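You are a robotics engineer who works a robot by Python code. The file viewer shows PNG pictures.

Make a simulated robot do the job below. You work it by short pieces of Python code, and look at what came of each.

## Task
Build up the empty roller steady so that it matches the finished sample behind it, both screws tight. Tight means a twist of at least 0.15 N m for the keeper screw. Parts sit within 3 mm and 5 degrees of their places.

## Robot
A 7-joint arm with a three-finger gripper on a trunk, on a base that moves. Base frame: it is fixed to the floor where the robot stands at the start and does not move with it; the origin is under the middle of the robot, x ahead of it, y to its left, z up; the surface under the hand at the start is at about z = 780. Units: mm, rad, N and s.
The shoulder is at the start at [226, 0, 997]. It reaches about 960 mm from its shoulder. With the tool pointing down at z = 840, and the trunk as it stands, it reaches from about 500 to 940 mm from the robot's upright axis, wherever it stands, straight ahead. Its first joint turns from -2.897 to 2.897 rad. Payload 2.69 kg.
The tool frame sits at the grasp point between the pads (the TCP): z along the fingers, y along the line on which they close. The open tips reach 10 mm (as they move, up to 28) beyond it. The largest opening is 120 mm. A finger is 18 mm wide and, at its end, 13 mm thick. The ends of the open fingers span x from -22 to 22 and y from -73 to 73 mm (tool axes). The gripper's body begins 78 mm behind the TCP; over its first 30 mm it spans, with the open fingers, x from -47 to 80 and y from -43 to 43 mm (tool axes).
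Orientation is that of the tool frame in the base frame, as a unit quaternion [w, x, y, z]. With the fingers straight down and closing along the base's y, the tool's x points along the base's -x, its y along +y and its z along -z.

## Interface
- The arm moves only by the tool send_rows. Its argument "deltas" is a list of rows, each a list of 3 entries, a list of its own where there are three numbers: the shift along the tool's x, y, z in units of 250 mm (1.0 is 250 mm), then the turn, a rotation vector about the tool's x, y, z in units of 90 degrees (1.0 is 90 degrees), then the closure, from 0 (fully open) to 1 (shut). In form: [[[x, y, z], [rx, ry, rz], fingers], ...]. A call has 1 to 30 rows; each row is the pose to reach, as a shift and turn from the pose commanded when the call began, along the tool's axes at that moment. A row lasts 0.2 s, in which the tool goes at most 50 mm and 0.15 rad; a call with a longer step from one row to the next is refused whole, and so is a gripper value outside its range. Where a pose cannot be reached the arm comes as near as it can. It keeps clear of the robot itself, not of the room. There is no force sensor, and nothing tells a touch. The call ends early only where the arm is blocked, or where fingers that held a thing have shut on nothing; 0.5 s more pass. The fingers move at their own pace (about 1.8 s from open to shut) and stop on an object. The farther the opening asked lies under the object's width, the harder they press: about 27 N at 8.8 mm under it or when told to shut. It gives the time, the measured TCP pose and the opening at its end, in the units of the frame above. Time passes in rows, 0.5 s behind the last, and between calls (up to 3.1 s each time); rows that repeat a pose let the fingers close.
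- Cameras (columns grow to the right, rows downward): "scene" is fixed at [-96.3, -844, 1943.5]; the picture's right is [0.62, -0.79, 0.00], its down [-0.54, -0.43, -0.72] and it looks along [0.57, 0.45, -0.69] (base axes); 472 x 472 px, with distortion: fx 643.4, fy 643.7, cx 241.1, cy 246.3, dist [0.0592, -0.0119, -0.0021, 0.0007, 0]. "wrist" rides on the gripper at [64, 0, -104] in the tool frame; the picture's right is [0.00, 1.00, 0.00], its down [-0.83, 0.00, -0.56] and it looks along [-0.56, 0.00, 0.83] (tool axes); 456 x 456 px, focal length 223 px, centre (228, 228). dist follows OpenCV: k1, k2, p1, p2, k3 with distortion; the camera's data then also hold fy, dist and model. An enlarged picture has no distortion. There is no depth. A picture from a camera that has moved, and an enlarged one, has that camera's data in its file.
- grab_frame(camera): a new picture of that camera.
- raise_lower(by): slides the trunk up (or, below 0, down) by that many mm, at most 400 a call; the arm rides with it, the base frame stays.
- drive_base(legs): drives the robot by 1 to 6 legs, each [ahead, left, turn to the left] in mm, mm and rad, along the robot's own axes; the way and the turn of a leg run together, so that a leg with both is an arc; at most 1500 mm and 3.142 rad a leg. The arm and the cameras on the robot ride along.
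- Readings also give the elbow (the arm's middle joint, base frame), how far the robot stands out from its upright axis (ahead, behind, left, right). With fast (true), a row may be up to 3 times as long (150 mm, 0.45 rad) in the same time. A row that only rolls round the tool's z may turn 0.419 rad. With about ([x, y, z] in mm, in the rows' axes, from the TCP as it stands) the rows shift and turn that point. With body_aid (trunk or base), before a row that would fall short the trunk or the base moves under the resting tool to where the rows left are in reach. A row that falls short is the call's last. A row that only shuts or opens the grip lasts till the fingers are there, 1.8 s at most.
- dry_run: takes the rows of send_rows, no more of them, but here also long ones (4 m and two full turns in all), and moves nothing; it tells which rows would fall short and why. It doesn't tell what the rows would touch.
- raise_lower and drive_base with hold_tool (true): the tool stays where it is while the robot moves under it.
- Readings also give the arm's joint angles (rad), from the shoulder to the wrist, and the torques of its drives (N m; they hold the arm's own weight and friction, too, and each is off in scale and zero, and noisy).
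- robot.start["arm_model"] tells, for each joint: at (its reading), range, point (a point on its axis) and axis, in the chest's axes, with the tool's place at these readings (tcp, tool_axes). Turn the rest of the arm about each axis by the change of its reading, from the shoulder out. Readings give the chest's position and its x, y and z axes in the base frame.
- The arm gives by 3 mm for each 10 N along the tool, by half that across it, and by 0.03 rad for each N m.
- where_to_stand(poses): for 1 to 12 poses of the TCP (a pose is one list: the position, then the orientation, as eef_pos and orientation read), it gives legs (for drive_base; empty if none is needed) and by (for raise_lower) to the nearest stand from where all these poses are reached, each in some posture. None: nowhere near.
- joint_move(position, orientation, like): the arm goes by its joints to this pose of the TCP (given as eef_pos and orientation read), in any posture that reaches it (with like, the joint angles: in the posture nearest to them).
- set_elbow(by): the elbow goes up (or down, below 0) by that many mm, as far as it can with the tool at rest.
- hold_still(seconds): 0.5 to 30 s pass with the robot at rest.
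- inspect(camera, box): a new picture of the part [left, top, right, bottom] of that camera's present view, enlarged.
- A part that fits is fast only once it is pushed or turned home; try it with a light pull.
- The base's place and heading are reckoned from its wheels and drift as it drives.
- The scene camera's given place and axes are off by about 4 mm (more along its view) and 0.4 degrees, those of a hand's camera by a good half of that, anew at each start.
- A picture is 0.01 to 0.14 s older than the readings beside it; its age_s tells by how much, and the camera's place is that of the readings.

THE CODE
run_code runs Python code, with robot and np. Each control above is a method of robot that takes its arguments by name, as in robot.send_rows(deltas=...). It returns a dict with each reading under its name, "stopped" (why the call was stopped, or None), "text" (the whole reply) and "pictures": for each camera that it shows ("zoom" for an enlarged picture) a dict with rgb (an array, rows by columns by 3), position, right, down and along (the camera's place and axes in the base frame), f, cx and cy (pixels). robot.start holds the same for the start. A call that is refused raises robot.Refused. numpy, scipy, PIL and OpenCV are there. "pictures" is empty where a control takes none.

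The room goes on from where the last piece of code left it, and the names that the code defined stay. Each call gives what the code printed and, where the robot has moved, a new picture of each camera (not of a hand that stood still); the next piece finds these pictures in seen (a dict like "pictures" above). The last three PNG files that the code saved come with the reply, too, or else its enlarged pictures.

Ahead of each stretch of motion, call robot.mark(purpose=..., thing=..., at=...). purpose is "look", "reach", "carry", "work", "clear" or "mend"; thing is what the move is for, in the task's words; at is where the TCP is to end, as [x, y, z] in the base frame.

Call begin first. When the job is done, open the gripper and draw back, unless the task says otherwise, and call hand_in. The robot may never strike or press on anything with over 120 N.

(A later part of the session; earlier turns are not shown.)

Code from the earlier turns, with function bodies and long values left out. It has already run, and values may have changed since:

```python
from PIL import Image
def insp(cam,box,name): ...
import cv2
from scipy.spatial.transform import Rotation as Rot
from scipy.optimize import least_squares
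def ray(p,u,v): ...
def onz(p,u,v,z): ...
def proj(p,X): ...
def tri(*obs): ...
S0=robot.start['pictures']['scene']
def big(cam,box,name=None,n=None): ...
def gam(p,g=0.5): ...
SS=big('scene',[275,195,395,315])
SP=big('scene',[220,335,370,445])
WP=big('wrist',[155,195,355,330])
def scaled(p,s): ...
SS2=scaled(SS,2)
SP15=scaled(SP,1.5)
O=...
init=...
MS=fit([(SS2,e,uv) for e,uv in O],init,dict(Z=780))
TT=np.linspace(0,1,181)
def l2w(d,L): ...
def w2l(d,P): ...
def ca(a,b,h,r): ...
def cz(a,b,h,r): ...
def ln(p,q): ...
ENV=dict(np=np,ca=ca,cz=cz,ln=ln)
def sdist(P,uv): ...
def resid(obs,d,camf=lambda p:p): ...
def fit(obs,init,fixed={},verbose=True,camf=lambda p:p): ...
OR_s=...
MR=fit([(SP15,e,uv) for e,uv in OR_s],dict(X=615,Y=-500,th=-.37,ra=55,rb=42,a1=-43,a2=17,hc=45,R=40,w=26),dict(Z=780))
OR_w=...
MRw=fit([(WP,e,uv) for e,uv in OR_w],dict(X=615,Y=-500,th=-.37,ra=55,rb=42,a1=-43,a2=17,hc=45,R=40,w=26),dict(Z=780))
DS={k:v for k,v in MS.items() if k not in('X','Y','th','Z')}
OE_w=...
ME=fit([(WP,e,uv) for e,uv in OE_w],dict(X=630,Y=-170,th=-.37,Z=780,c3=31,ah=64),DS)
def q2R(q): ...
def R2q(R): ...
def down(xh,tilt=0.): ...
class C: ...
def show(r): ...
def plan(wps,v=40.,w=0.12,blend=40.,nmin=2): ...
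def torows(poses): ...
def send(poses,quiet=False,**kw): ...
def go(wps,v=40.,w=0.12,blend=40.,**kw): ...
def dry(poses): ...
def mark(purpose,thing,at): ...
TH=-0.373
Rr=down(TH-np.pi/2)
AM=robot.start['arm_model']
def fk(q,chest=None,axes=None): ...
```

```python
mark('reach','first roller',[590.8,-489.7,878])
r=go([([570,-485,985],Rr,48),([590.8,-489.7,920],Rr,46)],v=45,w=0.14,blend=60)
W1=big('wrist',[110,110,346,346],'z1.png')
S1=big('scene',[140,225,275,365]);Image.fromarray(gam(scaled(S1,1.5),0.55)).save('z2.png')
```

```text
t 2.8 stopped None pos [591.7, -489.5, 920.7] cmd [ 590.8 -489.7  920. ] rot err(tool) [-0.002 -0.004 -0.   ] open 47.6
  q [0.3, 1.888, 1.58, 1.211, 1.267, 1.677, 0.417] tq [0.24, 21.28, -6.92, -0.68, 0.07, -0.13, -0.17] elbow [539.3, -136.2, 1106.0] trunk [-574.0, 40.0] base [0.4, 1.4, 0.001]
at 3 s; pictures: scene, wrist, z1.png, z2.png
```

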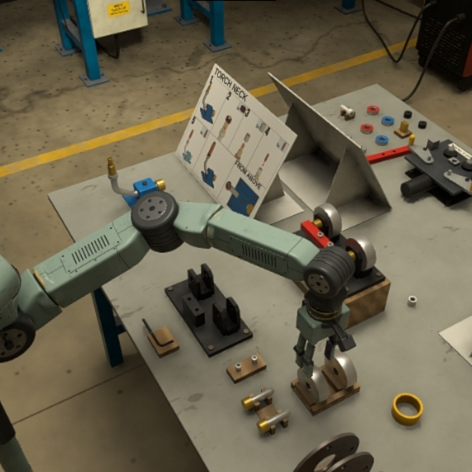

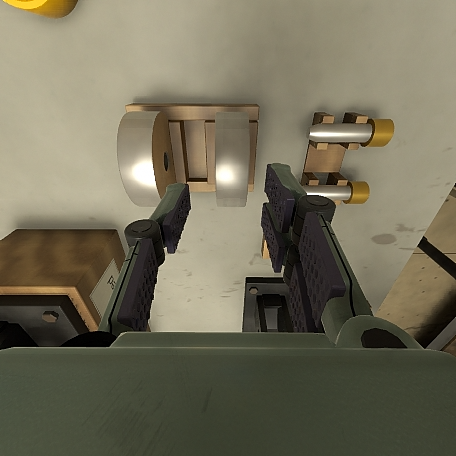

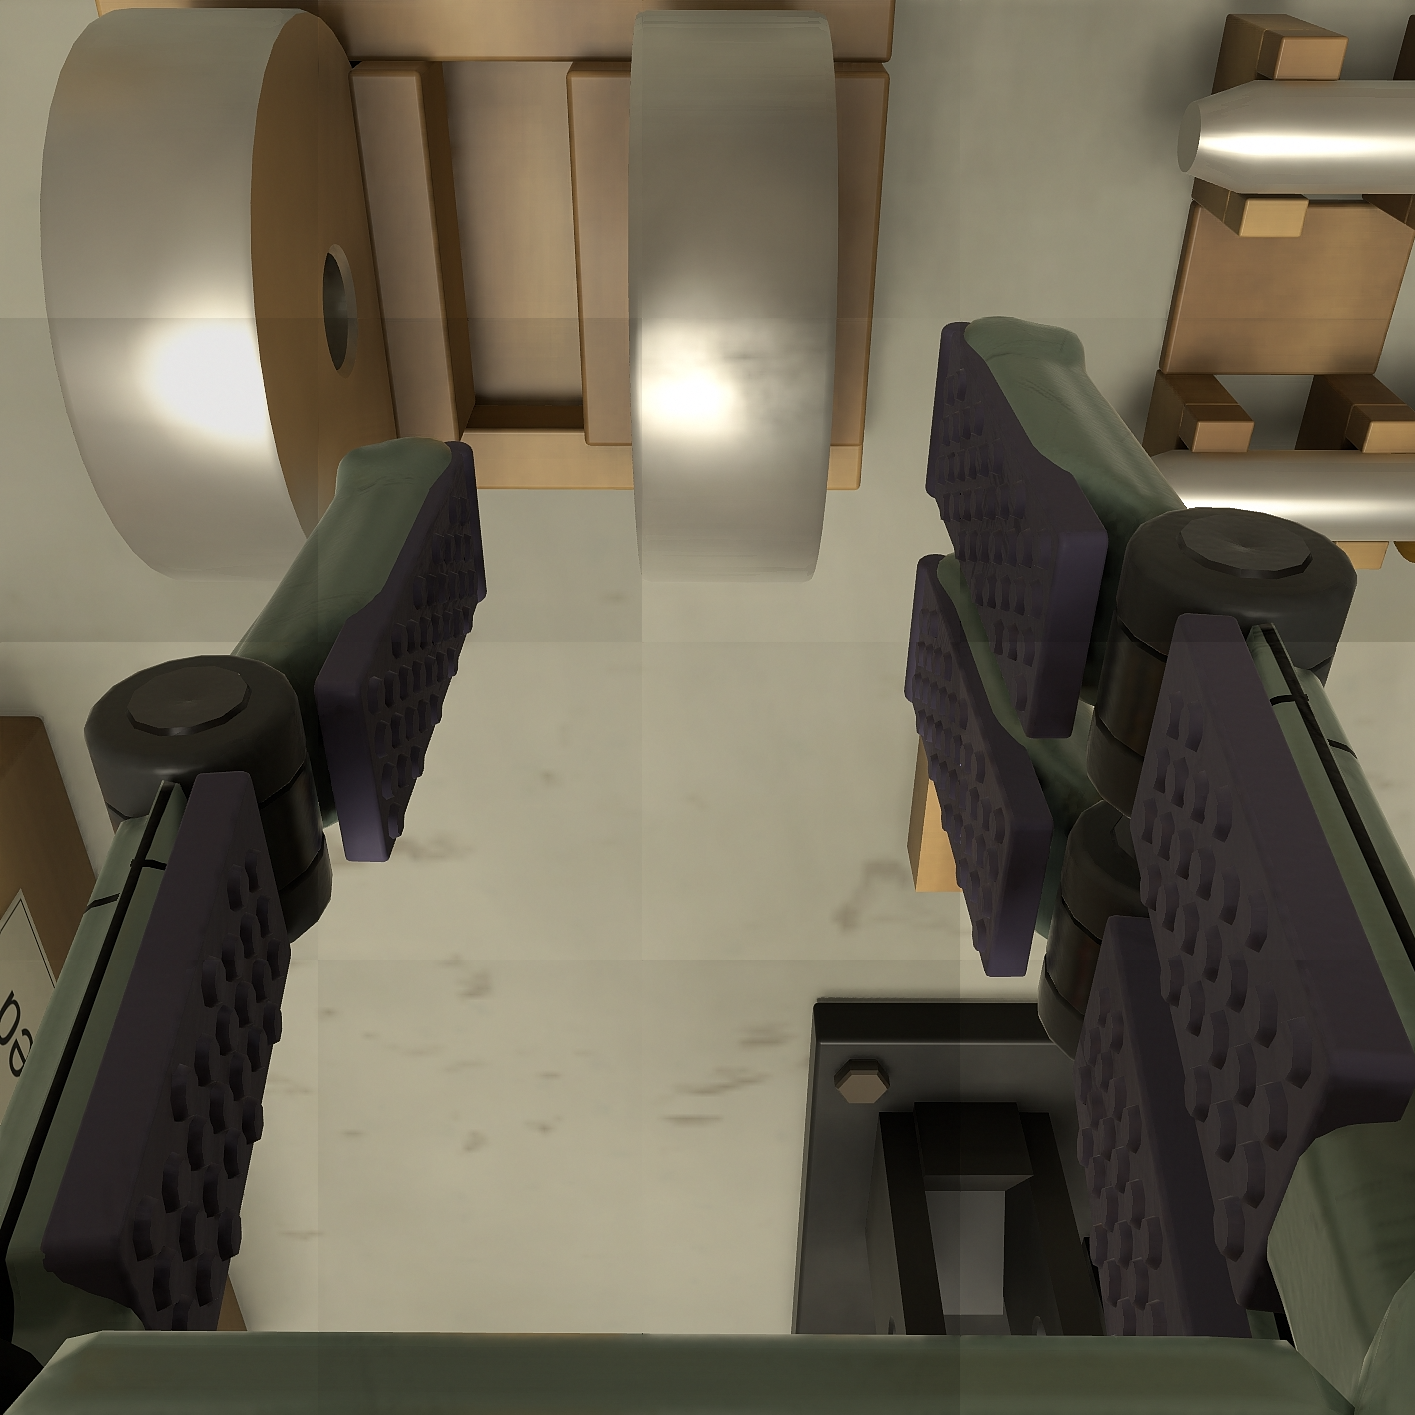

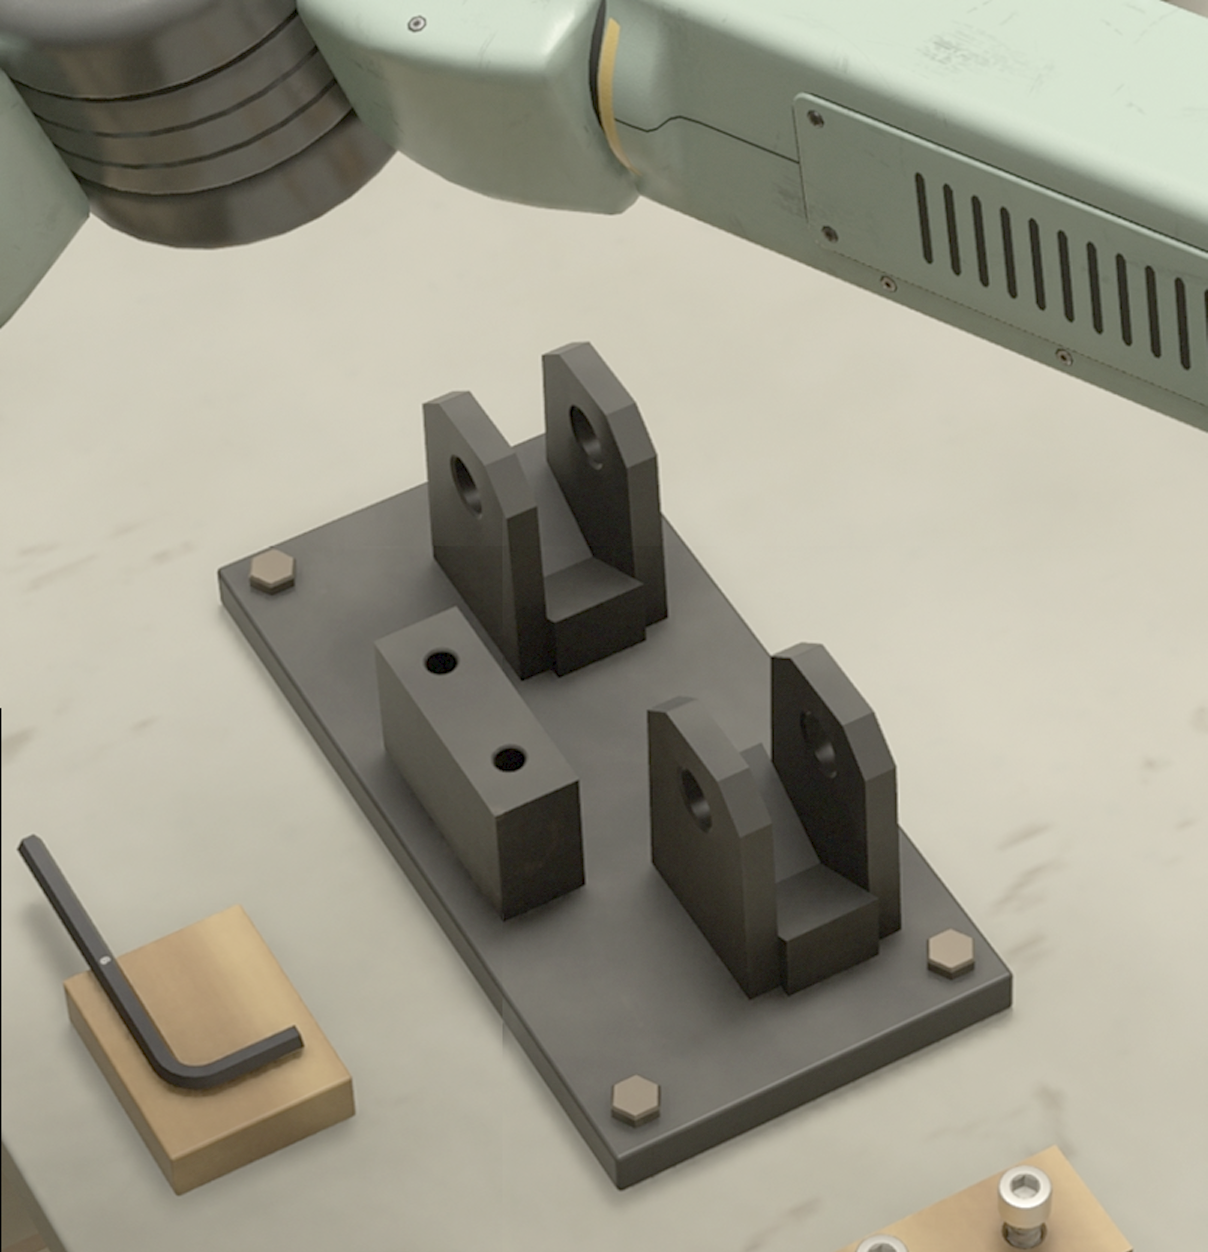

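```python
def mount(p,r):
    R=q2R(r['orientation']);P=np.array(r['eef_pos'])
    return R.inv().apply(p['position']-P),R.inv().apply(p['right']),R.inv().apply(p['down']),R.inv().apply(p['along'])
print(mount(WP,robot.start));print(mount(W1,C.last))
r1=C.last
def toolcam(p,r):
    q=dict(p);q['position'],q['right'],q['down'],q['along']=mount(p,r);return q
T1=toolcam(W1,r1)
for (u,v),y in [((470,445),-23.8),((486,595),-23.8),((942,326),23.8),((926,490),23.8),((917,560),23.8),((905,697),23.8)]:
    o,d=ray(T1,u,v);print(o+d*(y-o[1])/d[1])
S15=scaled(S1,1.5)
OE_s=[('-pa,pb,ph',(219,571)),('-pa,pb,0',(221,603)),('-pa,-pb,ph',(618,1161)),('-pa,-pb,0',(621,1190)),('pa,-pb,ph',(1013,974)),('pa,-pb,0',(1012,1005)),
('-ba,bb,bh',(272,567)),('-ba,-bb,bh',(636,1097)),('ba,-bb,bh',(951,949)),
('ka-qw,qb,k1',(375,641)),('ka+qw,qb,k1',(456,607)),('ka+qw,-qb,k1',(579,781)),('ka-qw,-qb,k1',(496,816)),('ka-qw,-qb,ph',(504,919)),('ka+qw,-qb,ph',(584,883)),
('ka,sb,k1',(441,662)),('ka,-sb,k1',(509,759)),
('c1,-rb-cw,ph',(750,998)),('c1,-rb+cw,ph',(653,862)),('c1,-rb+cw,cs',(648,711)),('c1,-rb-cw,cs',(741,838)),('c2,-rb-cw,cs',(772,825)),('c1,-rb-ct,ch',(718,779)),('c2,-rb-ct,ch',(748,766)),('c2,-rb+ct,ch',(695,697)),
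('c3,-rb+cw,cs',(771,657)),('c4,-rb+ct,ch',(822,644)),('c4,-rb-ct,ch',(874,712)),('c3,-rb-ct,ch',(843,725)),('c3,-rb-cw,cs',(865,782)),('c4,-rb-cw,cs',(895,768)),('c4,-rb-cw,ph',(901,929)),
('c1,rb-cw,ph',(523,680)),('c1,rb+cw,cs',(423,404)),('c1,rb-cw,cs',(506,519)),('c2,rb-cw,cs',(537,507)),('c1,rb-ct,ch',(484,464)),('c2,rb-ct,ch',(515,452)),('c2,rb+ct,ch',(469,391)),
('c3,rb+cw,cs',(542,355)),('c4,rb+ct,ch',(589,342)),('c4,rb-ct,ch',(635,402)),('c3,rb-ct,ch',(605,414)),('c3,rb-cw,cs',(627,468)),('c4,rb-cw,cs',(657,456)),('c4,rb-cw,ph',(667,616)),
('c1,rb,ah',(466,485)),('c3,rb,ah',(587,436)),('c1,-rb,ah',(696,800)),('c3,-rb,ah',(819,744))]
MEs=fit([(S15,e,uv) for e,uv in OE_s],{k:ME[k] for k in 'X Y th pa pb ph ba bb bh ka qw qb k1 sb c1 c2 c3 c4 rb cw ct cs ch ah'.split()},dict(Z=780))
W1b=big('wrist',[110,85,410,235],'z1.png')
```

```text
(array([  62.4,    0. , -106. ]), array([ 0.004,  1.   , -0.002]), array([-0.832,  0.002, -0.555]), array([-0.555,  0.004,  0.832]))
(array([  63.851,   -1.268, -105.853]), array([ 0.005,  1.   , -0.001]), array([-0.832,  0.003, -0.555]), array([-0.555,  0.003,  0.832]))
[ 13.463 -23.8    14.993]
[ -3.22 -23.8   15.54]
[18.964 23.8   34.443]
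[ 0.374 23.8   33.921]
[-9.114 23.8   35.1  ]
[-27.516  23.8    33.705]
{'X': 626.38, 'Y': -173.28, 'th': -0.3716, 'pa': 56.62, 'pb': 113.35, 'ph': 13.09, 'ba': 45.29, 'bb': 102.29, 'bh': 17.93, 'ka': -34.65, 'qw': 11.62, 'qb': 33.45, 'k1': 54.86, 'sb': 18.81, 'c1': -4.72, 'c2': 3.56, 'c3': 30.39, 'c4': 39.15, 'rb': 61.55, 'cw': 24.23, 'ct': 12.81, 'cs': 74.81, 'ch': 85.21, 'ah': 65.15} rms 1.34 max 5.42
at 3 s; pictures: z1.png
```

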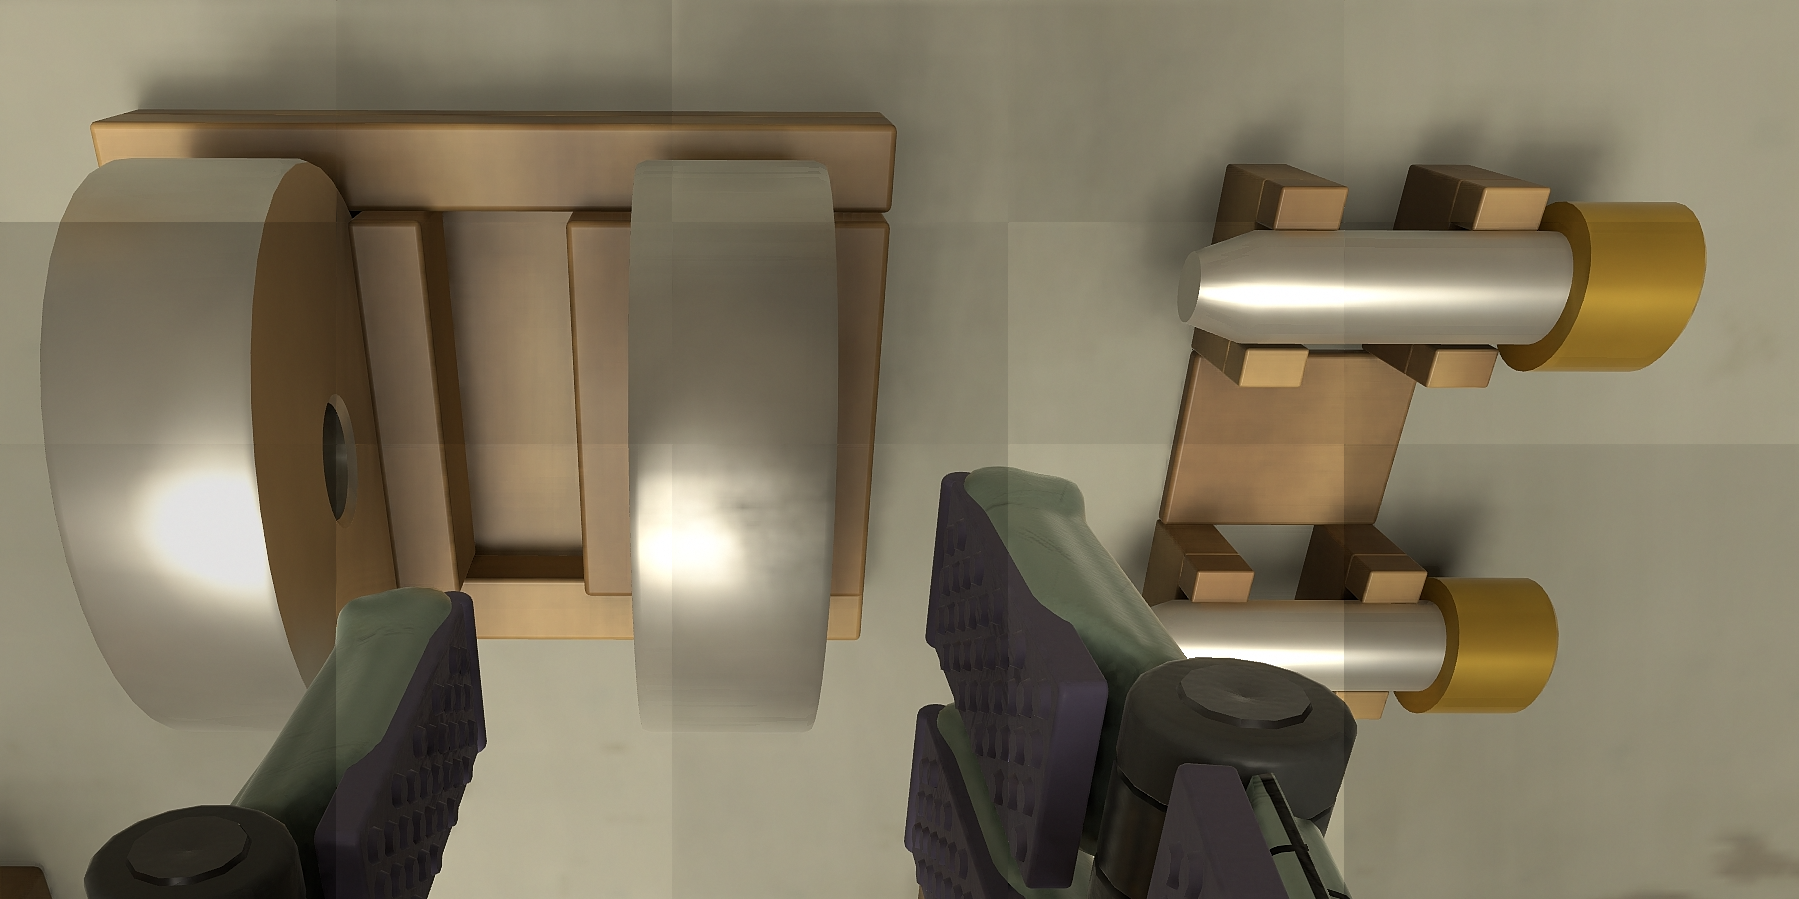

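```python
# ---- joint fit of cameras and parts
PAR={};PRI={};OBS=[];STOPS={}
def addpar(pri=None,**kw):
    for k,v in kw.items():
        PAR[k]=float(v)
        if pri: PRI[k]=(float(v),pri)
def camR(p): return Rot.from_matrix(np.array([p['right'],p['down'],p['along']]).T)
def add6(n,sp,sr):
    addpar(sp,**{n+c:0 for c in ('x','y','z')});addpar(sr,**{n+c:0 for c in ('rx','ry','rz')})
def get6(d,n): return np.array([d[n+c] for c in ('x','y','z')]),Rot.from_rotvec([d[n+c] for c in ('rx','ry','rz')])
add6('sc_',5,.007);add6('mt_',2.5,.005);add6('gv_',3,.006)
an=np.arctan2(.5555,.8315)
MT_p=np.array([64,0,-104.]);MT_R=Rot.from_matrix(np.array([[0,1,0],[-np.cos(an),0,-np.sin(an)],[-np.sin(an),0,np.cos(an)]]).T)
def addstop(n,r,p,cmd=None):
    STOPS[n]=dict(p=np.array(r['eef_pos'],float),R=q2R(r['orientation']),cp=np.array(p['position'],float),cR=camR(p),cmd=cmd or (C.p.copy(),C.R),r=r)
    add6(n+'_',.7,.002)
def tcp(d,n):
    dp,dR=get6(d,n+'_');s=STOPS[n];return s['p']+dp,s['R']*dR
def mt(d):
    dp,dR=get6(d,'mt_');return MT_p+dp,MT_R*dR
def setcam(p,pos,R):
    q=dict(p);M=R.as_matrix();q.update(position=pos,right=M[:,0],down=M[:,1],along=M[:,2]);return q
def campose(d,n):
    if n=='scene':
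        dp,dR=get6(d,'sc_');return S0['position']+dp,camR(S0)*dR
    mp,mR=mt(d)
    if n=='tool': return mp,mR
    P,R=tcp(d,n);return P+R.apply(mp),R*mR
def cam(p,n,d=None): return setcam(p,*campose(d or PAR,n))
def frame(d,f): return dict(X=0,Y=0,Z=0,th=0) if f is None else dict(X=d[f+'X'],Y=d[f+'Y'],Z=d['Z'],th=d[f+'th'])
def addobs(p,n,f,lst,sig=1.5):
    pp={k:p[k] for k in('f','cx','cy')}
    for e,uv in lst: OBS.append((pp,n,f,compile(e,e,'eval'),uv,sig,e))
def obsres(d,obs):
    cs={};out=[]
    for p,n,f,e,uv,sig,_ in obs:
        if n not in cs: a,b=campose(d,n);cs[n]=(a,b.as_matrix())
        L=np.array(eval(e,ENV,d),float);X=(l2w(frame(d,f),L)-cs[n][0])@cs[n][1]
        P=X[:,:2]/X[:,2:]*p['f']+[p['cx'],p['cy']]
        out.append((P[0]-uv)/sig if L.ndim==1 else np.array([sdist(P,q) for q in uv])/sig)
    return out
def BA(names=None,obs=None,pr=True,thr=3.5):
    names=names or list(PAR);obs=obs or OBS
    def res(x):
        d=dict(PAR);d.update(zip(names,x));r=obsres(d,obs)
        r.append(np.array([(d[k]-PRI[k][0])/PRI[k][1] for k in names if k in PRI]))
        gp,gR=get6(d,'gv_')
        for n,s in STOPS.items():
            if n+'_x' not in names: continue
            P,R=tcp(d,n);r.append((P+R.apply(MT_p+gp)-s['cp'])/.7);r.append(((R*MT_R*gR).inv()*s['cR']).as_rotvec()/.002)
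        return np.concatenate(r)
    o=least_squares(res,[PAR[n] for n in names],loss='soft_l1',f_scale=2,x_scale='jac',max_nfev=25)
    PAR.update(zip(names,map(float,o.x)))
    sd=np.sqrt(np.diag(np.linalg.pinv(o.jac.T@o.jac)))
    if pr: print(', '.join(f"{n}={PAR[n]:.4f}" if n.endswith(('th','rx','ry','rz')) else f"{n}={PAR[n]:.2f}({s:.2f})" for n,s in zip(names,sd) if pr==2 or n.split('_')[0] not in STOPS or len(names)<40),'rms',np.sqrt(np.mean(o.fun**2)).round(2))
    for ob,r in zip(obs,obsres(PAR,obs)):
        if np.abs(r).max()>thr: print('  outlier',ob[1],ob[6],(r*ob[5]).round(1))
addstop('w0',robot.start,WP,(np.array([316.9,-420.6,1032.8]),q2R([0,0,1,0])));addstop('w1',r1,W1)
addpar(2,Z=780)
addpar(**{k:MEs[k] for k in 'pa pb ph ba bb bh ka qw qb k1 sb c1 c2 c3 c4 rb cw ct cs ch ah'.split()})
addpar(EX=626,EY=-173,Eth=-.372,SX=875,SY=-355,Sth=-.371,**{k:MS[k] for k in 'wa wb wh kw kb k2'.split()})
addpar(RX=623.7,RY=-502.4,Rth=-.373,ra=59.3,rrb=41.2,a1=-47.5,a2=21.8,hc=46.3,R=39.2,w=24.9,rh=15)
addobs(SS2,'scene','S',O,2.5);addobs(S15,'scene','E',OE_s);addobs(WP,'w0','E',OE_w)
rp=lambda L:[(e.replace('rb','rrb'),uv) for e,uv in L]
addobs(SP15,'scene','R',rp(OR_s)+[('-ra,-rrb,rh',(838,684)),('ra,-rrb,rh',(1258,456)),('-ra,rrb,rh',(636,417))]);addobs(WP,'w0','R',rp(OR_w[:2]+OR_w[3:]))
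addobs(W1b,'w1','R',[('-ra,-rrb,rh',(897,126)),('ra,-rrb,rh',(90,123)),('-ra,rrb,rh',(861,639)),('ra,-rrb,0',(137,110)),('-ra,-rrb,0',(881,112)),('a2,0,hc',(340,461)),
('ca(a2,0,hc,R)',[(300,159),(263,230),(251,370),(263,550),(300,675),(345,200)]),('ca(a2+w,0,hc,R)',[(75,192),(41,360),(65,540),(120,680)]),
('ca(a1,0,hc,R)',[(833,220),(838,380),(835,550),(820,700),(815,161),(805,731)]),('ca(a1+w,0,hc,R)',[(631,220),(628,400),(632,600),(637,700)])])
addobs(W1,'w1','E',[('pa,-pb,0',(815,1003)),('pa,-pb,ph',(817,1043)),('ba,-bb,bh',(862,1086)),('c4,-rb-cw,ph',(880,1113)),('c1,-rb-cw,ph',(1048,1113))],2)
# pins: frame P, origin under the middle between the head shoulders
addpar(PX=480,PY=-436,Pth=-.373,pn=30,pz=27,hr=11,hl=18,sr=7.5,sl=55,tr=4.5,d2=0)
addobs(W1b,'w1','P',[('sl,-pn,pz',(1189,287)),('ca(sl,-pn,pz,tr)',[(1195,251),(1184,323),(1178,290),(1200,280)]),('ca(0,-pn,pz,hr)',[(1567,202),(1591,255),(1570,330),(1525,371),(1502,352)]),('ca(0,-pn,pz,sr)',[(1573,265),(1555,320)]),
('ln((0,-pn,pz),(sl,-pn,pz))',[(1300,287),(1500,288)]),('ca(-hl+.7,-pn,pz,hr)',[(1690,206),(1706,255),(1680,330)]),
('ca(d2,pn,pz,hr)',[(1440,579),(1459,630),(1445,690),(1415,712)]),('ca(d2-hl+.7,pn,pz,hr)',[(1545,587),(1558,630),(1540,692)])])
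addobs(SP15,'scene','P',[('d2-hl,pn,pz',(215,627)),('-hl,-pn,pz',(352,829)),('ca(d2,pn,pz,hr)',[(258,549),(285,580),(304,635)]),('ca(0,-pn,pz,hr)',[(398,750),(425,780),(445,835)])])
addobs(WP,'w0','P',[('d2-hl,pn,pz',(499,182)),('-hl,-pn,pz',(307,119)),('ca(0,-pn,pz,hr)',[(252,155),(285,184),(320,185)]),('ca(d2,pn,pz,hr)',[(443,213),(475,245),(510,246)])])
addpar(3,tip47=25);addpar(.7,g47=23.8)
addobs(W1,'tool',None,[('8.5,-g47,tip47',(471,444)),('-8.5,-g47,tip47',(486,597)),('21.5,g47,tip47',(942,325)),('4.5,g47,tip47',(926,492)),('-4.5,g47,tip47',(918,558)),('-21.5,g47,tip47',(905,698))],3)
import time;t=time.time();BA(pr=2);print(time.time()-t)
F=lambda f:frame(PAR,f)
def L(f,e): return l2w(F(f),np.array(eval(e,ENV,PAR),float) if isinstance(e,str) else e)[0]
print(L('R','a1+w/2,0,hc+R'),L('R','a2+w/2,0,hc+R'),tcp(PAR,'w1')[0])
```

```text
Traceback (most recent call last):
  File "code11", line 80, in <module>
    import time;t=time.time();BA(pr=2);print(time.time()-t)
                              ~~^^^^^^
  File "code11", line 53, in BA
    o=least_squares(res,[PAR[n] for n in names],loss='soft_l1',f_scale=2,x_scale='jac',max_nfev=25)
  File "code11", line 46, in res
    d=dict(PAR);d.update(zip(names,x));r=obsres(d,obs)
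                                         ~~~~~~^^^^^^^
  File "code11", line 39, in obsres
    L=np.array(eval(e,ENV,d),float);X=(l2w(frame(d,f),L)-cs[n][0])@cs[n][1]
               ~~~~^^^^^^^^^
NameError: name 'sh' is not defined
at 3 s; pictures: none, as the robot has not moved
```

```python
addpar(sh=81)
import time;t=time.time();BA(pr=2);print(time.time()-t)
F=lambda f:frame(PAR,f)
def L(f,e): return l2w(F(f),np.array(eval(e,ENV,PAR),float) if isinstance(e,str) else np.array(e,float))[0]
print(L('R','a1+w/2,0,hc+R'),L('R','a2+w/2,0,hc+R'),tcp(PAR,'w1')[0])
a=insp('scene',[280,330,359,409],'z1.png')
```

```text
sc_x=-0.06(2.54), sc_y=-0.59(2.41), sc_z=0.68(3.10), sc_rx=-0.0001, sc_ry=-0.0004, sc_rz=0.0049, mt_x=-1.17(0.61), mt_y=0.93(0.33), mt_z=1.38(1.45), mt_rx=-0.0047, mt_ry=-0.0008, mt_rz=-0.0002, gv_x=-0.55(0.75), gv_y=-0.45(0.73), gv_z=-1.98(0.69), gv_rx=0.0010, gv_ry=0.0037, gv_rz=-0.0028, w0_x=1.08(0.70), w0_y=0.66(0.60), w0_z=-0.15(0.55), w0_rx=-0.0006, w0_ry=-0.0010, w0_rz=0.0005, w1_x=0.91(0.66), w1_y=-0.68(0.64), w1_z=0.02(0.54), w1_rx=0.0010, w1_ry=-0.0005, w1_rz=0.0004, Z=780.34(1.50), pa=56.58(0.19), pb=113.46(0.35), ph=12.98(0.27), ba=45.28(0.20), bb=102.51(0.36), bh=17.88(0.33), ka=-34.48(0.20), qw=11.62(0.15), qb=33.49(0.22), k1=55.17(0.36), sb=18.90(0.27), c1=-4.63(0.18), c2=3.87(0.20), c3=30.68(0.23), c4=39.40(0.22), rb=61.73(0.20), cw=24.16(0.13), ct=12.86(0.11), cs=74.78(0.33), ch=85.20(0.34), ah=65.35(0.39), EX=625.85(1.00), EY=-172.47(0.98), Eth=-0.3757, SX=873.86(1.36), SY=-356.01(1.26), Sth=-0.3755, wa=66.39(0.33), wb=123.43(0.45), wh=99.43(0.59), kw=10.79(0.21), kb=79.58(0.32), k2=72.63(0.46), RX=621.13(0.80), RY=-501.89(0.77), Rth=-0.3758, ra=59.32(0.20), rrb=41.14(0.15), a1=-46.82(0.23), a2=22.36(0.20), hc=46.64(0.39), R=39.44(0.14), w=24.59(0.12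), rh=19.19(0.40), PX=476.94(0.68), PY=-434.75(0.63), Pth=-0.3729, pn=29.74(0.11), pz=25.06(0.41), hr=11.76(0.11), hl=16.93(0.16), sr=-7.40(0.32), sl=53.72(0.23), tr=5.05(0.15), d2=0.08(0.21), tip47=24.79(1.65), g47=23.32(0.24), sh=81.09(0.57) rms 0.88
  outlier scene c1,-rb+cw,ph [2.4 6.4]
  outlier w0 ca(a1,0,hc,R) [-3.4 -0.2  0.7 -0.6  1.4 -6.7 -7.9]
15.186753511428833
[ 589.012 -489.217  866.424] [ 653.368 -514.611  866.424] [ 592.612 -490.18   920.716]
at 3 s; pictures: z1.png
```

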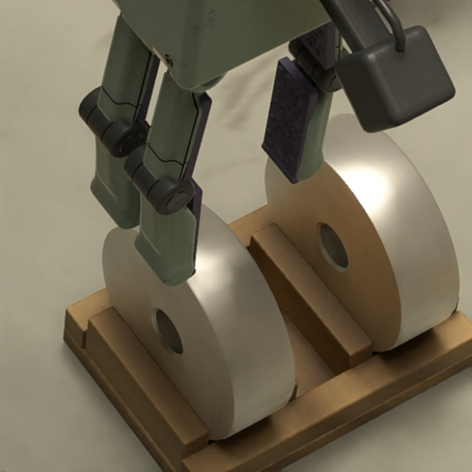

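```python
def obsres(d,obs):
    cs={};out=[]
    for p,n,f,e,uv,sig,_ in obs:
        if n not in cs: a,b=campose(d,n);cs[n]=(a,b.as_matrix())
        Lc=np.array(eval(e,ENV,d),float)
        if f and f[0]=='@':
            P,R=tcp(d,f[1:]);Xw=P+R.apply(np.atleast_2d(Lc))
        else: Xw=l2w(frame(d,f),Lc)
        X=(Xw-cs[n][0])@cs[n][1]
        P=X[:,:2]/X[:,2:]*p['f']+[p['cx'],p['cy']]
        out.append((P[0]-uv)/sig if Lc.ndim==1 else np.array([sdist(P,q) for q in uv])/sig)
    return out
a3=scaled(a,3)
Image.fromarray(gam(a3,0.5)[100:950,200:1100]).save('z1.png')
P,R=tcp(PAR,'w1')
for s,wv in [((261,148),(486,597)),((291,181),(471,444)),((305,92),(327,682)),((279,60),(390,860))]:
    X,e=tri((cam(a,'scene'),*s),(cam(W1,'w1'),*wv));print(R.inv().apply(X-P),e)
X,e=tri((cam(a,'scene'),178,197),(cam(W1,'w1'),1245,543));print('knuckle',R.inv().apply(X-P),e)
```

```text
[-10.038 -23.93   28.135] [0.38, 0.38]
[  8.394 -23.197  25.407] [0.46, 0.46]
[ -2.7   -33.438  -2.66 ] [0.76, 0.76]
[ -8.89  -25.343 -18.956] [0.27, 0.27]
knuckle [ 21.938  36.308 -23.579] [0.58, 0.58]
at 3 s; pictures: z1.png
```

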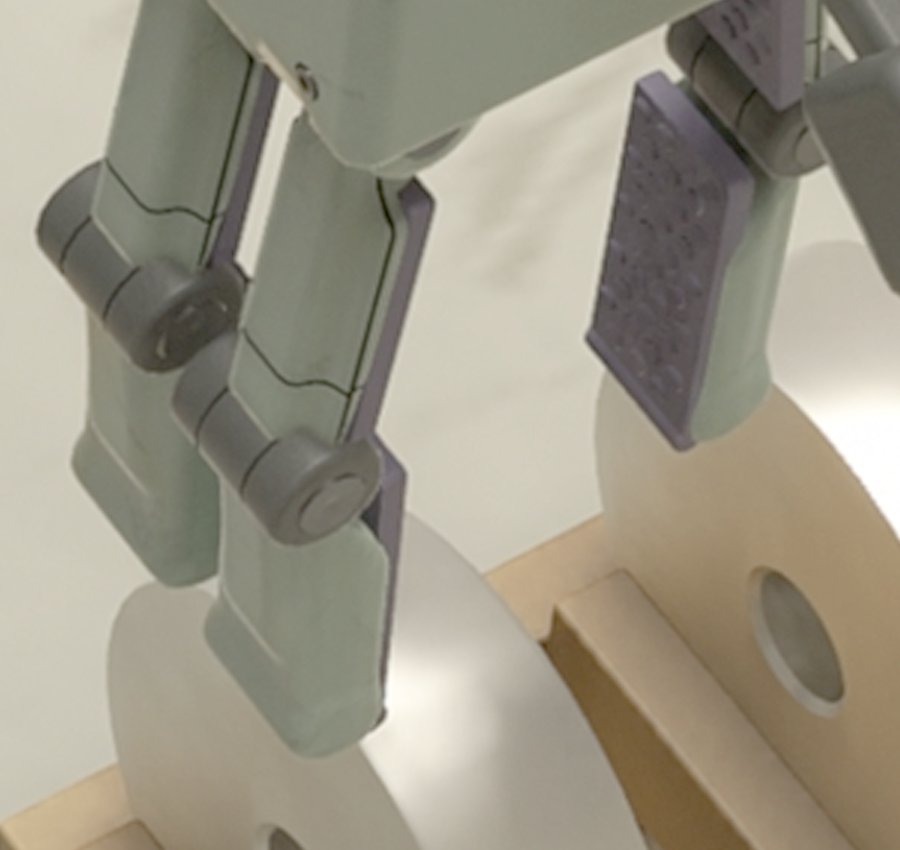

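```python
addobs(a,'scene','@w1',[('-9,-g47,tip47',(261.7,146)),('9,-g47,tip47',(292,182))],1.2)
TH=-0.3757;Rr=down(TH-np.pi/2)
LOG=[]
def log(r):
    p=r['pictures'].get('wrist') or robot.grab_frame(camera='wrist')['pictures']['wrist']
    gp,gR=get6(PAR,'gv_');R=camR(p)*(MT_R*gR).inv();P=p['position']-R.apply(MT_p+gp)
    LOG.append((C.p.copy(),np.array(r['eef_pos']),P));print('  eef-cmd',(np.array(r['eef_pos'])-C.p).round(2),'cam-cmd',(P-C.p).round(2),'camrot',(C.R.inv()*R).as_rotvec().round(4))
g=np.array([587.8,-488.9,877.8])
mark('reach','first roller',g)
r=go([(g+[0,0,20],Rr,46),(g,Rr,46)],v=20);log(r)
r=send([(g,Rr,14)]);log(r)
W2=big('wrist',[150,110,306,300],'z1.png');r2=r
```

```text
t 4.0 stopped None pos [588.8, -488.4, 878.0] cmd [ 587.8 -488.9  877.8] rot err(tool) [-0.003 -0.002 -0.003] open 47.6
  q [0.283, 1.838, 1.613, 1.278, 1.304, 1.611, 0.384] tq [0.19, 20.31, -6.65, -0.79, 0.0, -0.12, -0.08] elbow [549.7, -127.8, 1091.3] trunk [-574.0, 40.0] base [0.4, 1.4, 0.001]
  eef-cmd [1.  0.5 0.2] cam-cmd [ 1.06 -1.1  -0.02] camrot [-0.    -0.004 -0.004]
t 5.0 stopped None pos [588.6, -488.3, 877.9] cmd [ 587.8 -488.9  877.8] rot err(tool) [-0.001 -0.003 -0.003] open 25.6
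  q [0.283, 1.838, 1.613, 1.279, 1.304, 1.611, 0.384] tq [0.54, 20.78, -6.84, -1.18, 0.16, -0.16, -0.09] elbow [549.7, -127.8, 1091.3] trunk [-574.0, 40.0] base [0.4, 1.4, 0.001]
  eef-cmd [0.8 0.6 0.1] cam-cmd [ 0.81 -1.02 -0.03] camrot [ 0.    -0.004 -0.004]
at 5 s; pictures: scene, wrist, z1.png
```

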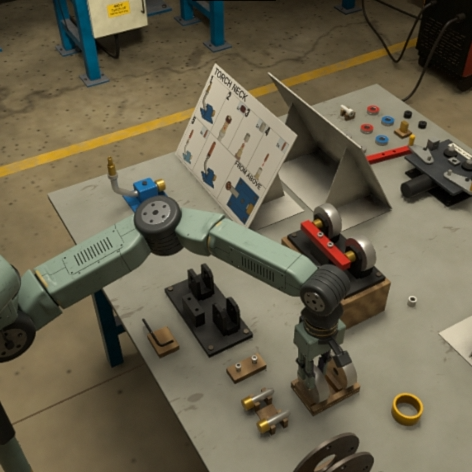

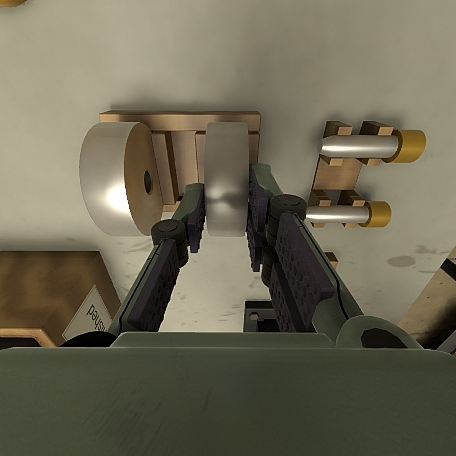

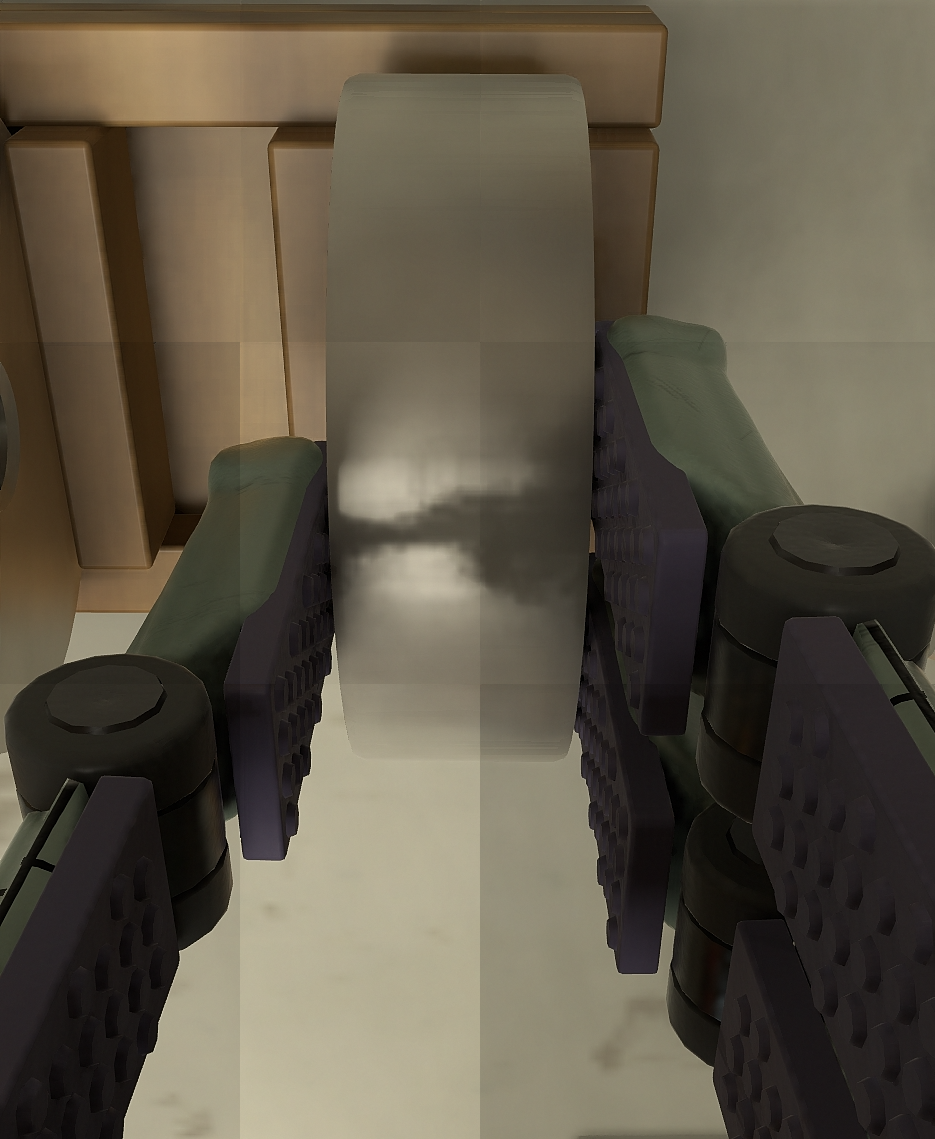

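```python
def camtcp(p):
    R=camR(p)*MT_R.inv();return np.array(p['position'])-R.apply(MT_p),R
def log(r):
    p=r['pictures'].get('wrist') or robot.grab_frame(camera='wrist')['pictures']['wrist']
    P,R=camtcp(p)
    LOG.append((C.p.copy(),np.array(r['eef_pos']),P));print('  eef-cmd',(np.array(r['eef_pos'])-C.p).round(2),'cam-cmd',(P-C.p).round(2),'cam-eef',(P-r['eef_pos']).round(2),'camrot mrad',(1000*(C.R.inv()*R).as_rotvec()).round(1))
for p,rr in((WP,robot.start),(W1,r1),(W2,r2)):
    P,R=camtcp(p);print(P-rr['eef_pos'],1000*(q2R(rr['orientation']).inv()*R).as_rotvec(),1000*(R*q2R(rr['orientation']).inv()).as_rotvec())
cmd2=(C.p.copy(),C.R)
tgt=L('E','(c2+c3)/2,rb,ah+R+12');print(tgt)
off=np.array([1.5,0,0.5])
hov=tgt-off;hov[2]=967
mark('carry','first roller',tgt-off)
mid=L('E','(c2+c3)/2+8,-110,0');mid[2]=985
r=go([(g+[0,0,75],Rr,None),(mid,Rr,None),(hov+[0,0,15],Rr,None),(hov,Rr,None)],v=36,blend=40);log(r)
r3=r;W3=big('wrist',[130,10,340,260]);Image.fromarray(gam(W3,0.55)).save('z1.png')
S3=big('scene',[150,215,260,360]);S3=scaled(S3,1.5);Image.fromarray(gam(S3,0.55)).save('z2.png')
```

```text
[1.595 0.461 1.998] [-2.116  0.042 -3.765] [2.116 0.042 3.765]
[ 0.88  -0.259  1.814] [-0.639  0.59  -4.555] [-0.314  0.79   4.559]
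[ 0.186 -1.226  1.798] [-0.706 -0.306 -5.209] [0.54  0.532 5.211]
[ 664.572 -121.39   897.131]
STOPPED time: 6.6
eef_pos: [600.1, -370.4, 973.6]
orientation: [0.0, -0.564, 0.826, -0.002]
opening: 13.7
joint angles: [-0.052, 1.972, 1.424, 1.536, 1.175, 1.716, 0.401]
joint torques: [1.69, 16.21, -6.7, -1.76, -0.09, -0.07, -0.09]
elbow: [556.4, -18.3, 1141.0]
joints allow a turn about the tool's z of: [2.618, -3.491]
trunk travel left (down, up): [-574.0, 40.0]
robot x, y, heading: [0.4, 1.4, 0.001]
stands out: [654.0, 306.0, 306.0, 456.0]
chest position: [124.6, 1.4, 996.0]
chest axes: [[1.0, 0.0, 0.0001], [0.0, 1.0, -0.0005], [-0.0001, 0.0005, 1.0]]
stopped in row 7: the held thing left the tool; the commanded pose is now the measured one
t 6.6 stopped stopped in row 7: the held thing left the tool; the commanded pose is now the measured one pos [600.1, -370.4, 973.6] cmd [ 600.1 -370.4  973.6] rot err(tool) [0. 0. 0.] open 13.7
  q [-0.052, 1.972, 1.424, 1.536, 1.175, 1.716, 0.401] tq [1.69, 16.21, -6.7, -1.76, -0.09, -0.07, -0.09] elbow [556.4, -18.3, 1141.0] trunk [-574.0, 40.0] base [0.4, 1.4, 0.001]
  eef-cmd [0. 0. 0.] cam-cmd [ 0.38 -0.62  2.23] cam-eef [ 0.38 -0.62  2.23] camrot mrad [ 0.4  0.4 -3. ]
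at 8 s; pictures: scene, wrist, z1.png, z2.png
```

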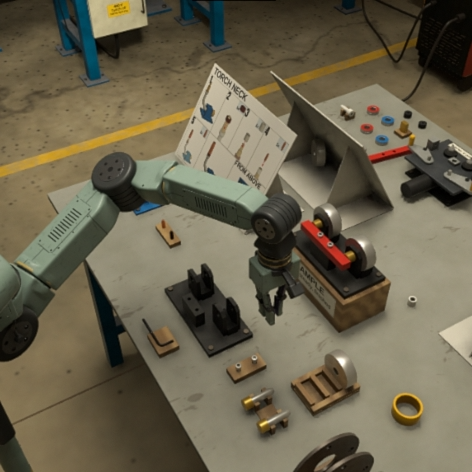

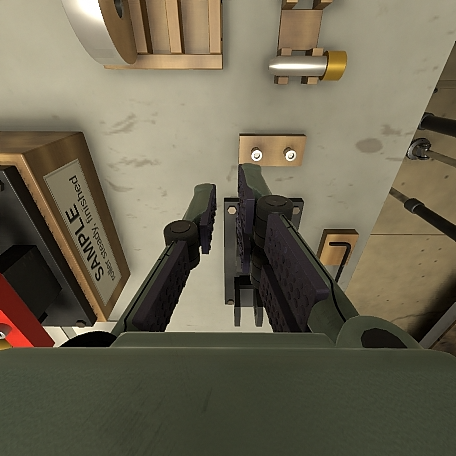

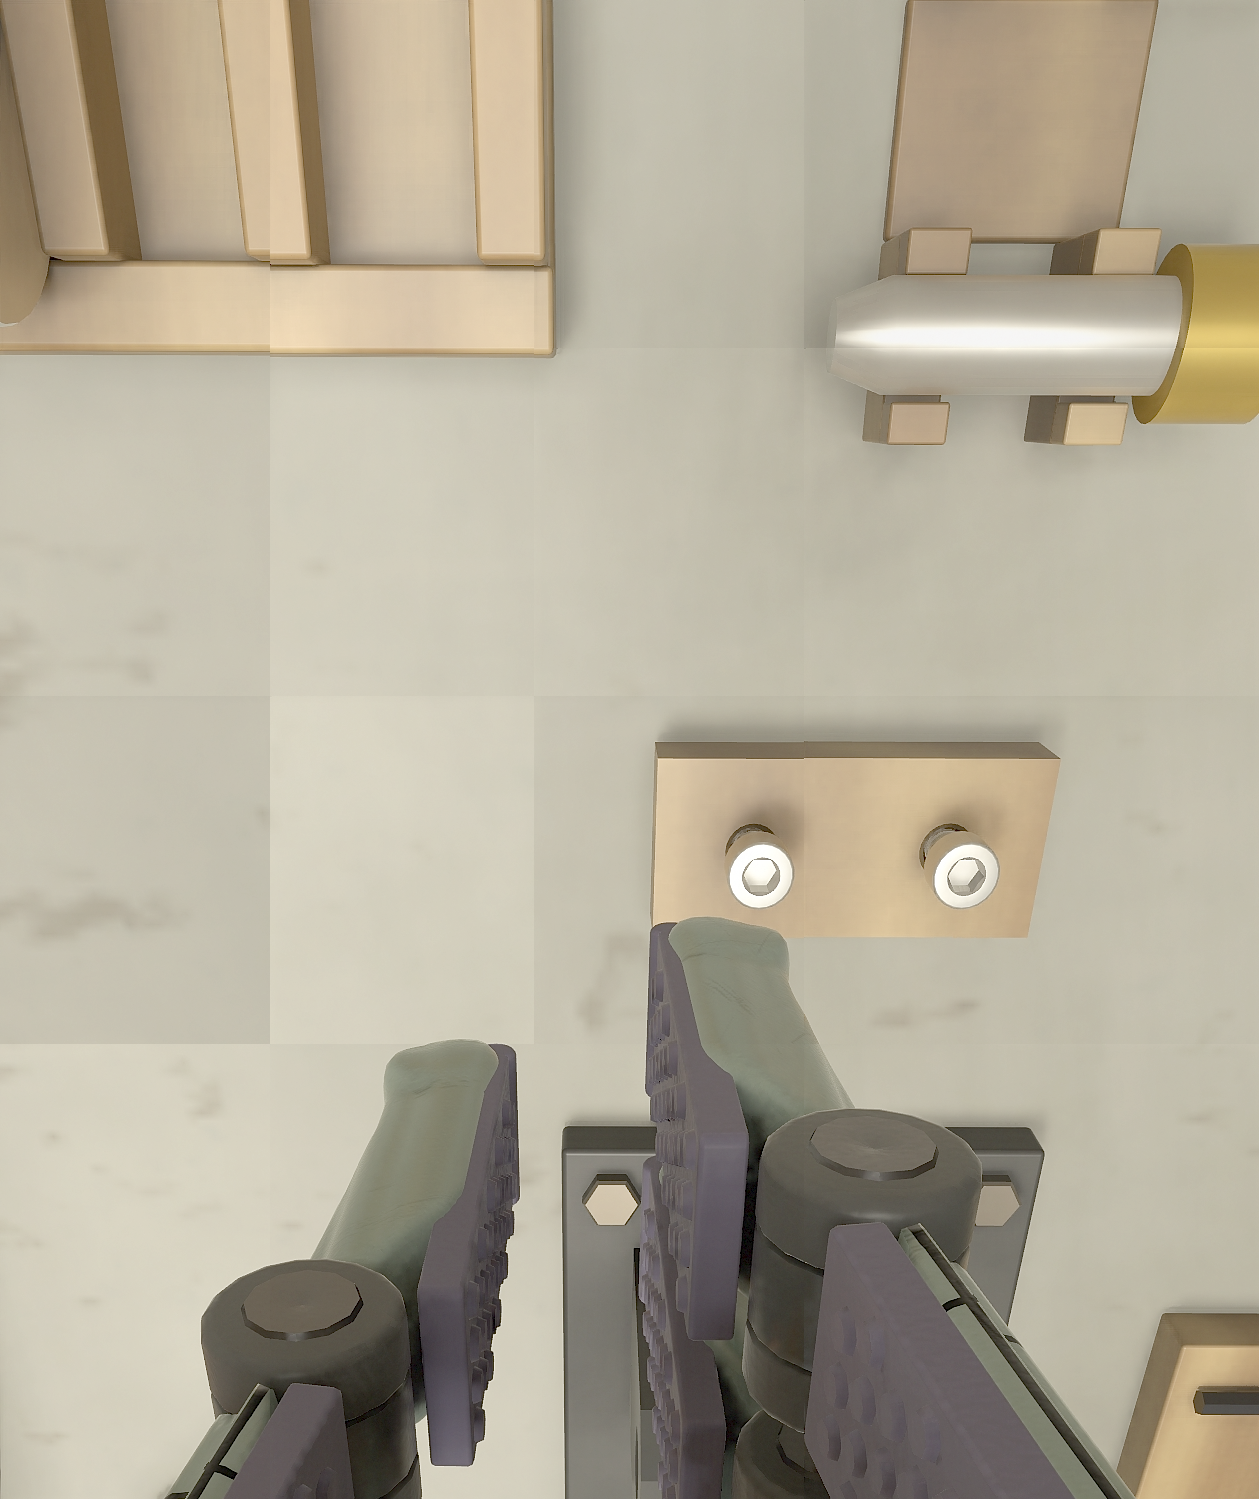

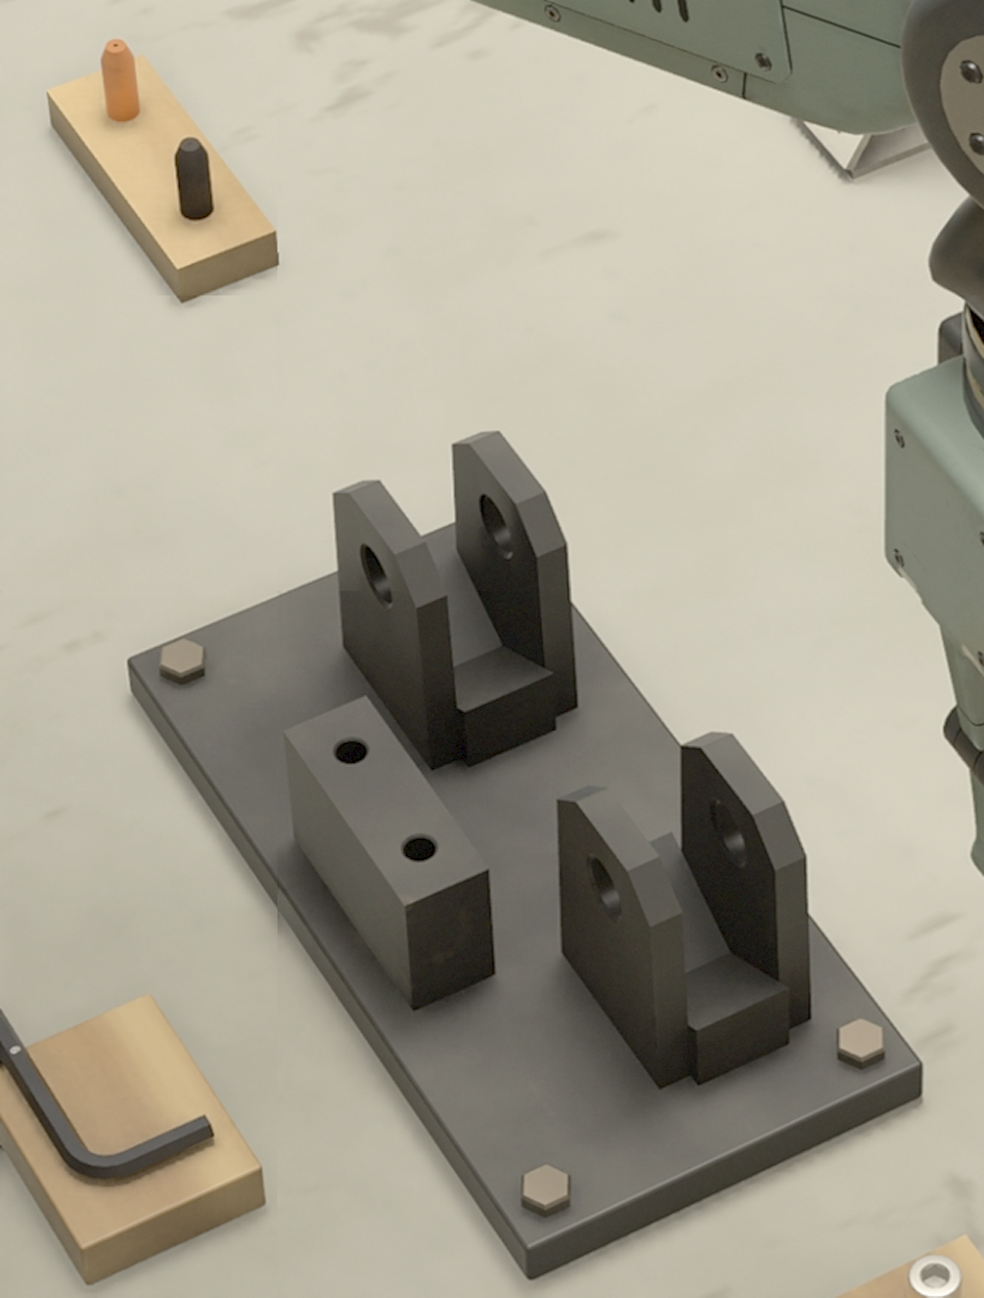

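```python
S4=big('scene',[255,60,400,240]);S4=scaled(S4,1.25);Image.fromarray(gam(S4,0.55)).save('z1.png')
sn=robot.grab_frame(camera='scene');print(sn['text'])
d=np.abs(np.array(sn['pictures']['scene']['rgb']).astype(int)-np.array(S0['rgb']).astype(int)).max(2)
Image.fromarray(cv2.resize(np.clip(d*4,0,255).astype(np.uint8),None,fx=2,fy=2)).save('z2.png')
Image.fromarray(scaled(sn['pictures']['scene'],2)['rgb']).save('z3.png')
```

```text
taken
at 8 s; pictures: z1.png, z2.png, z3.png
```

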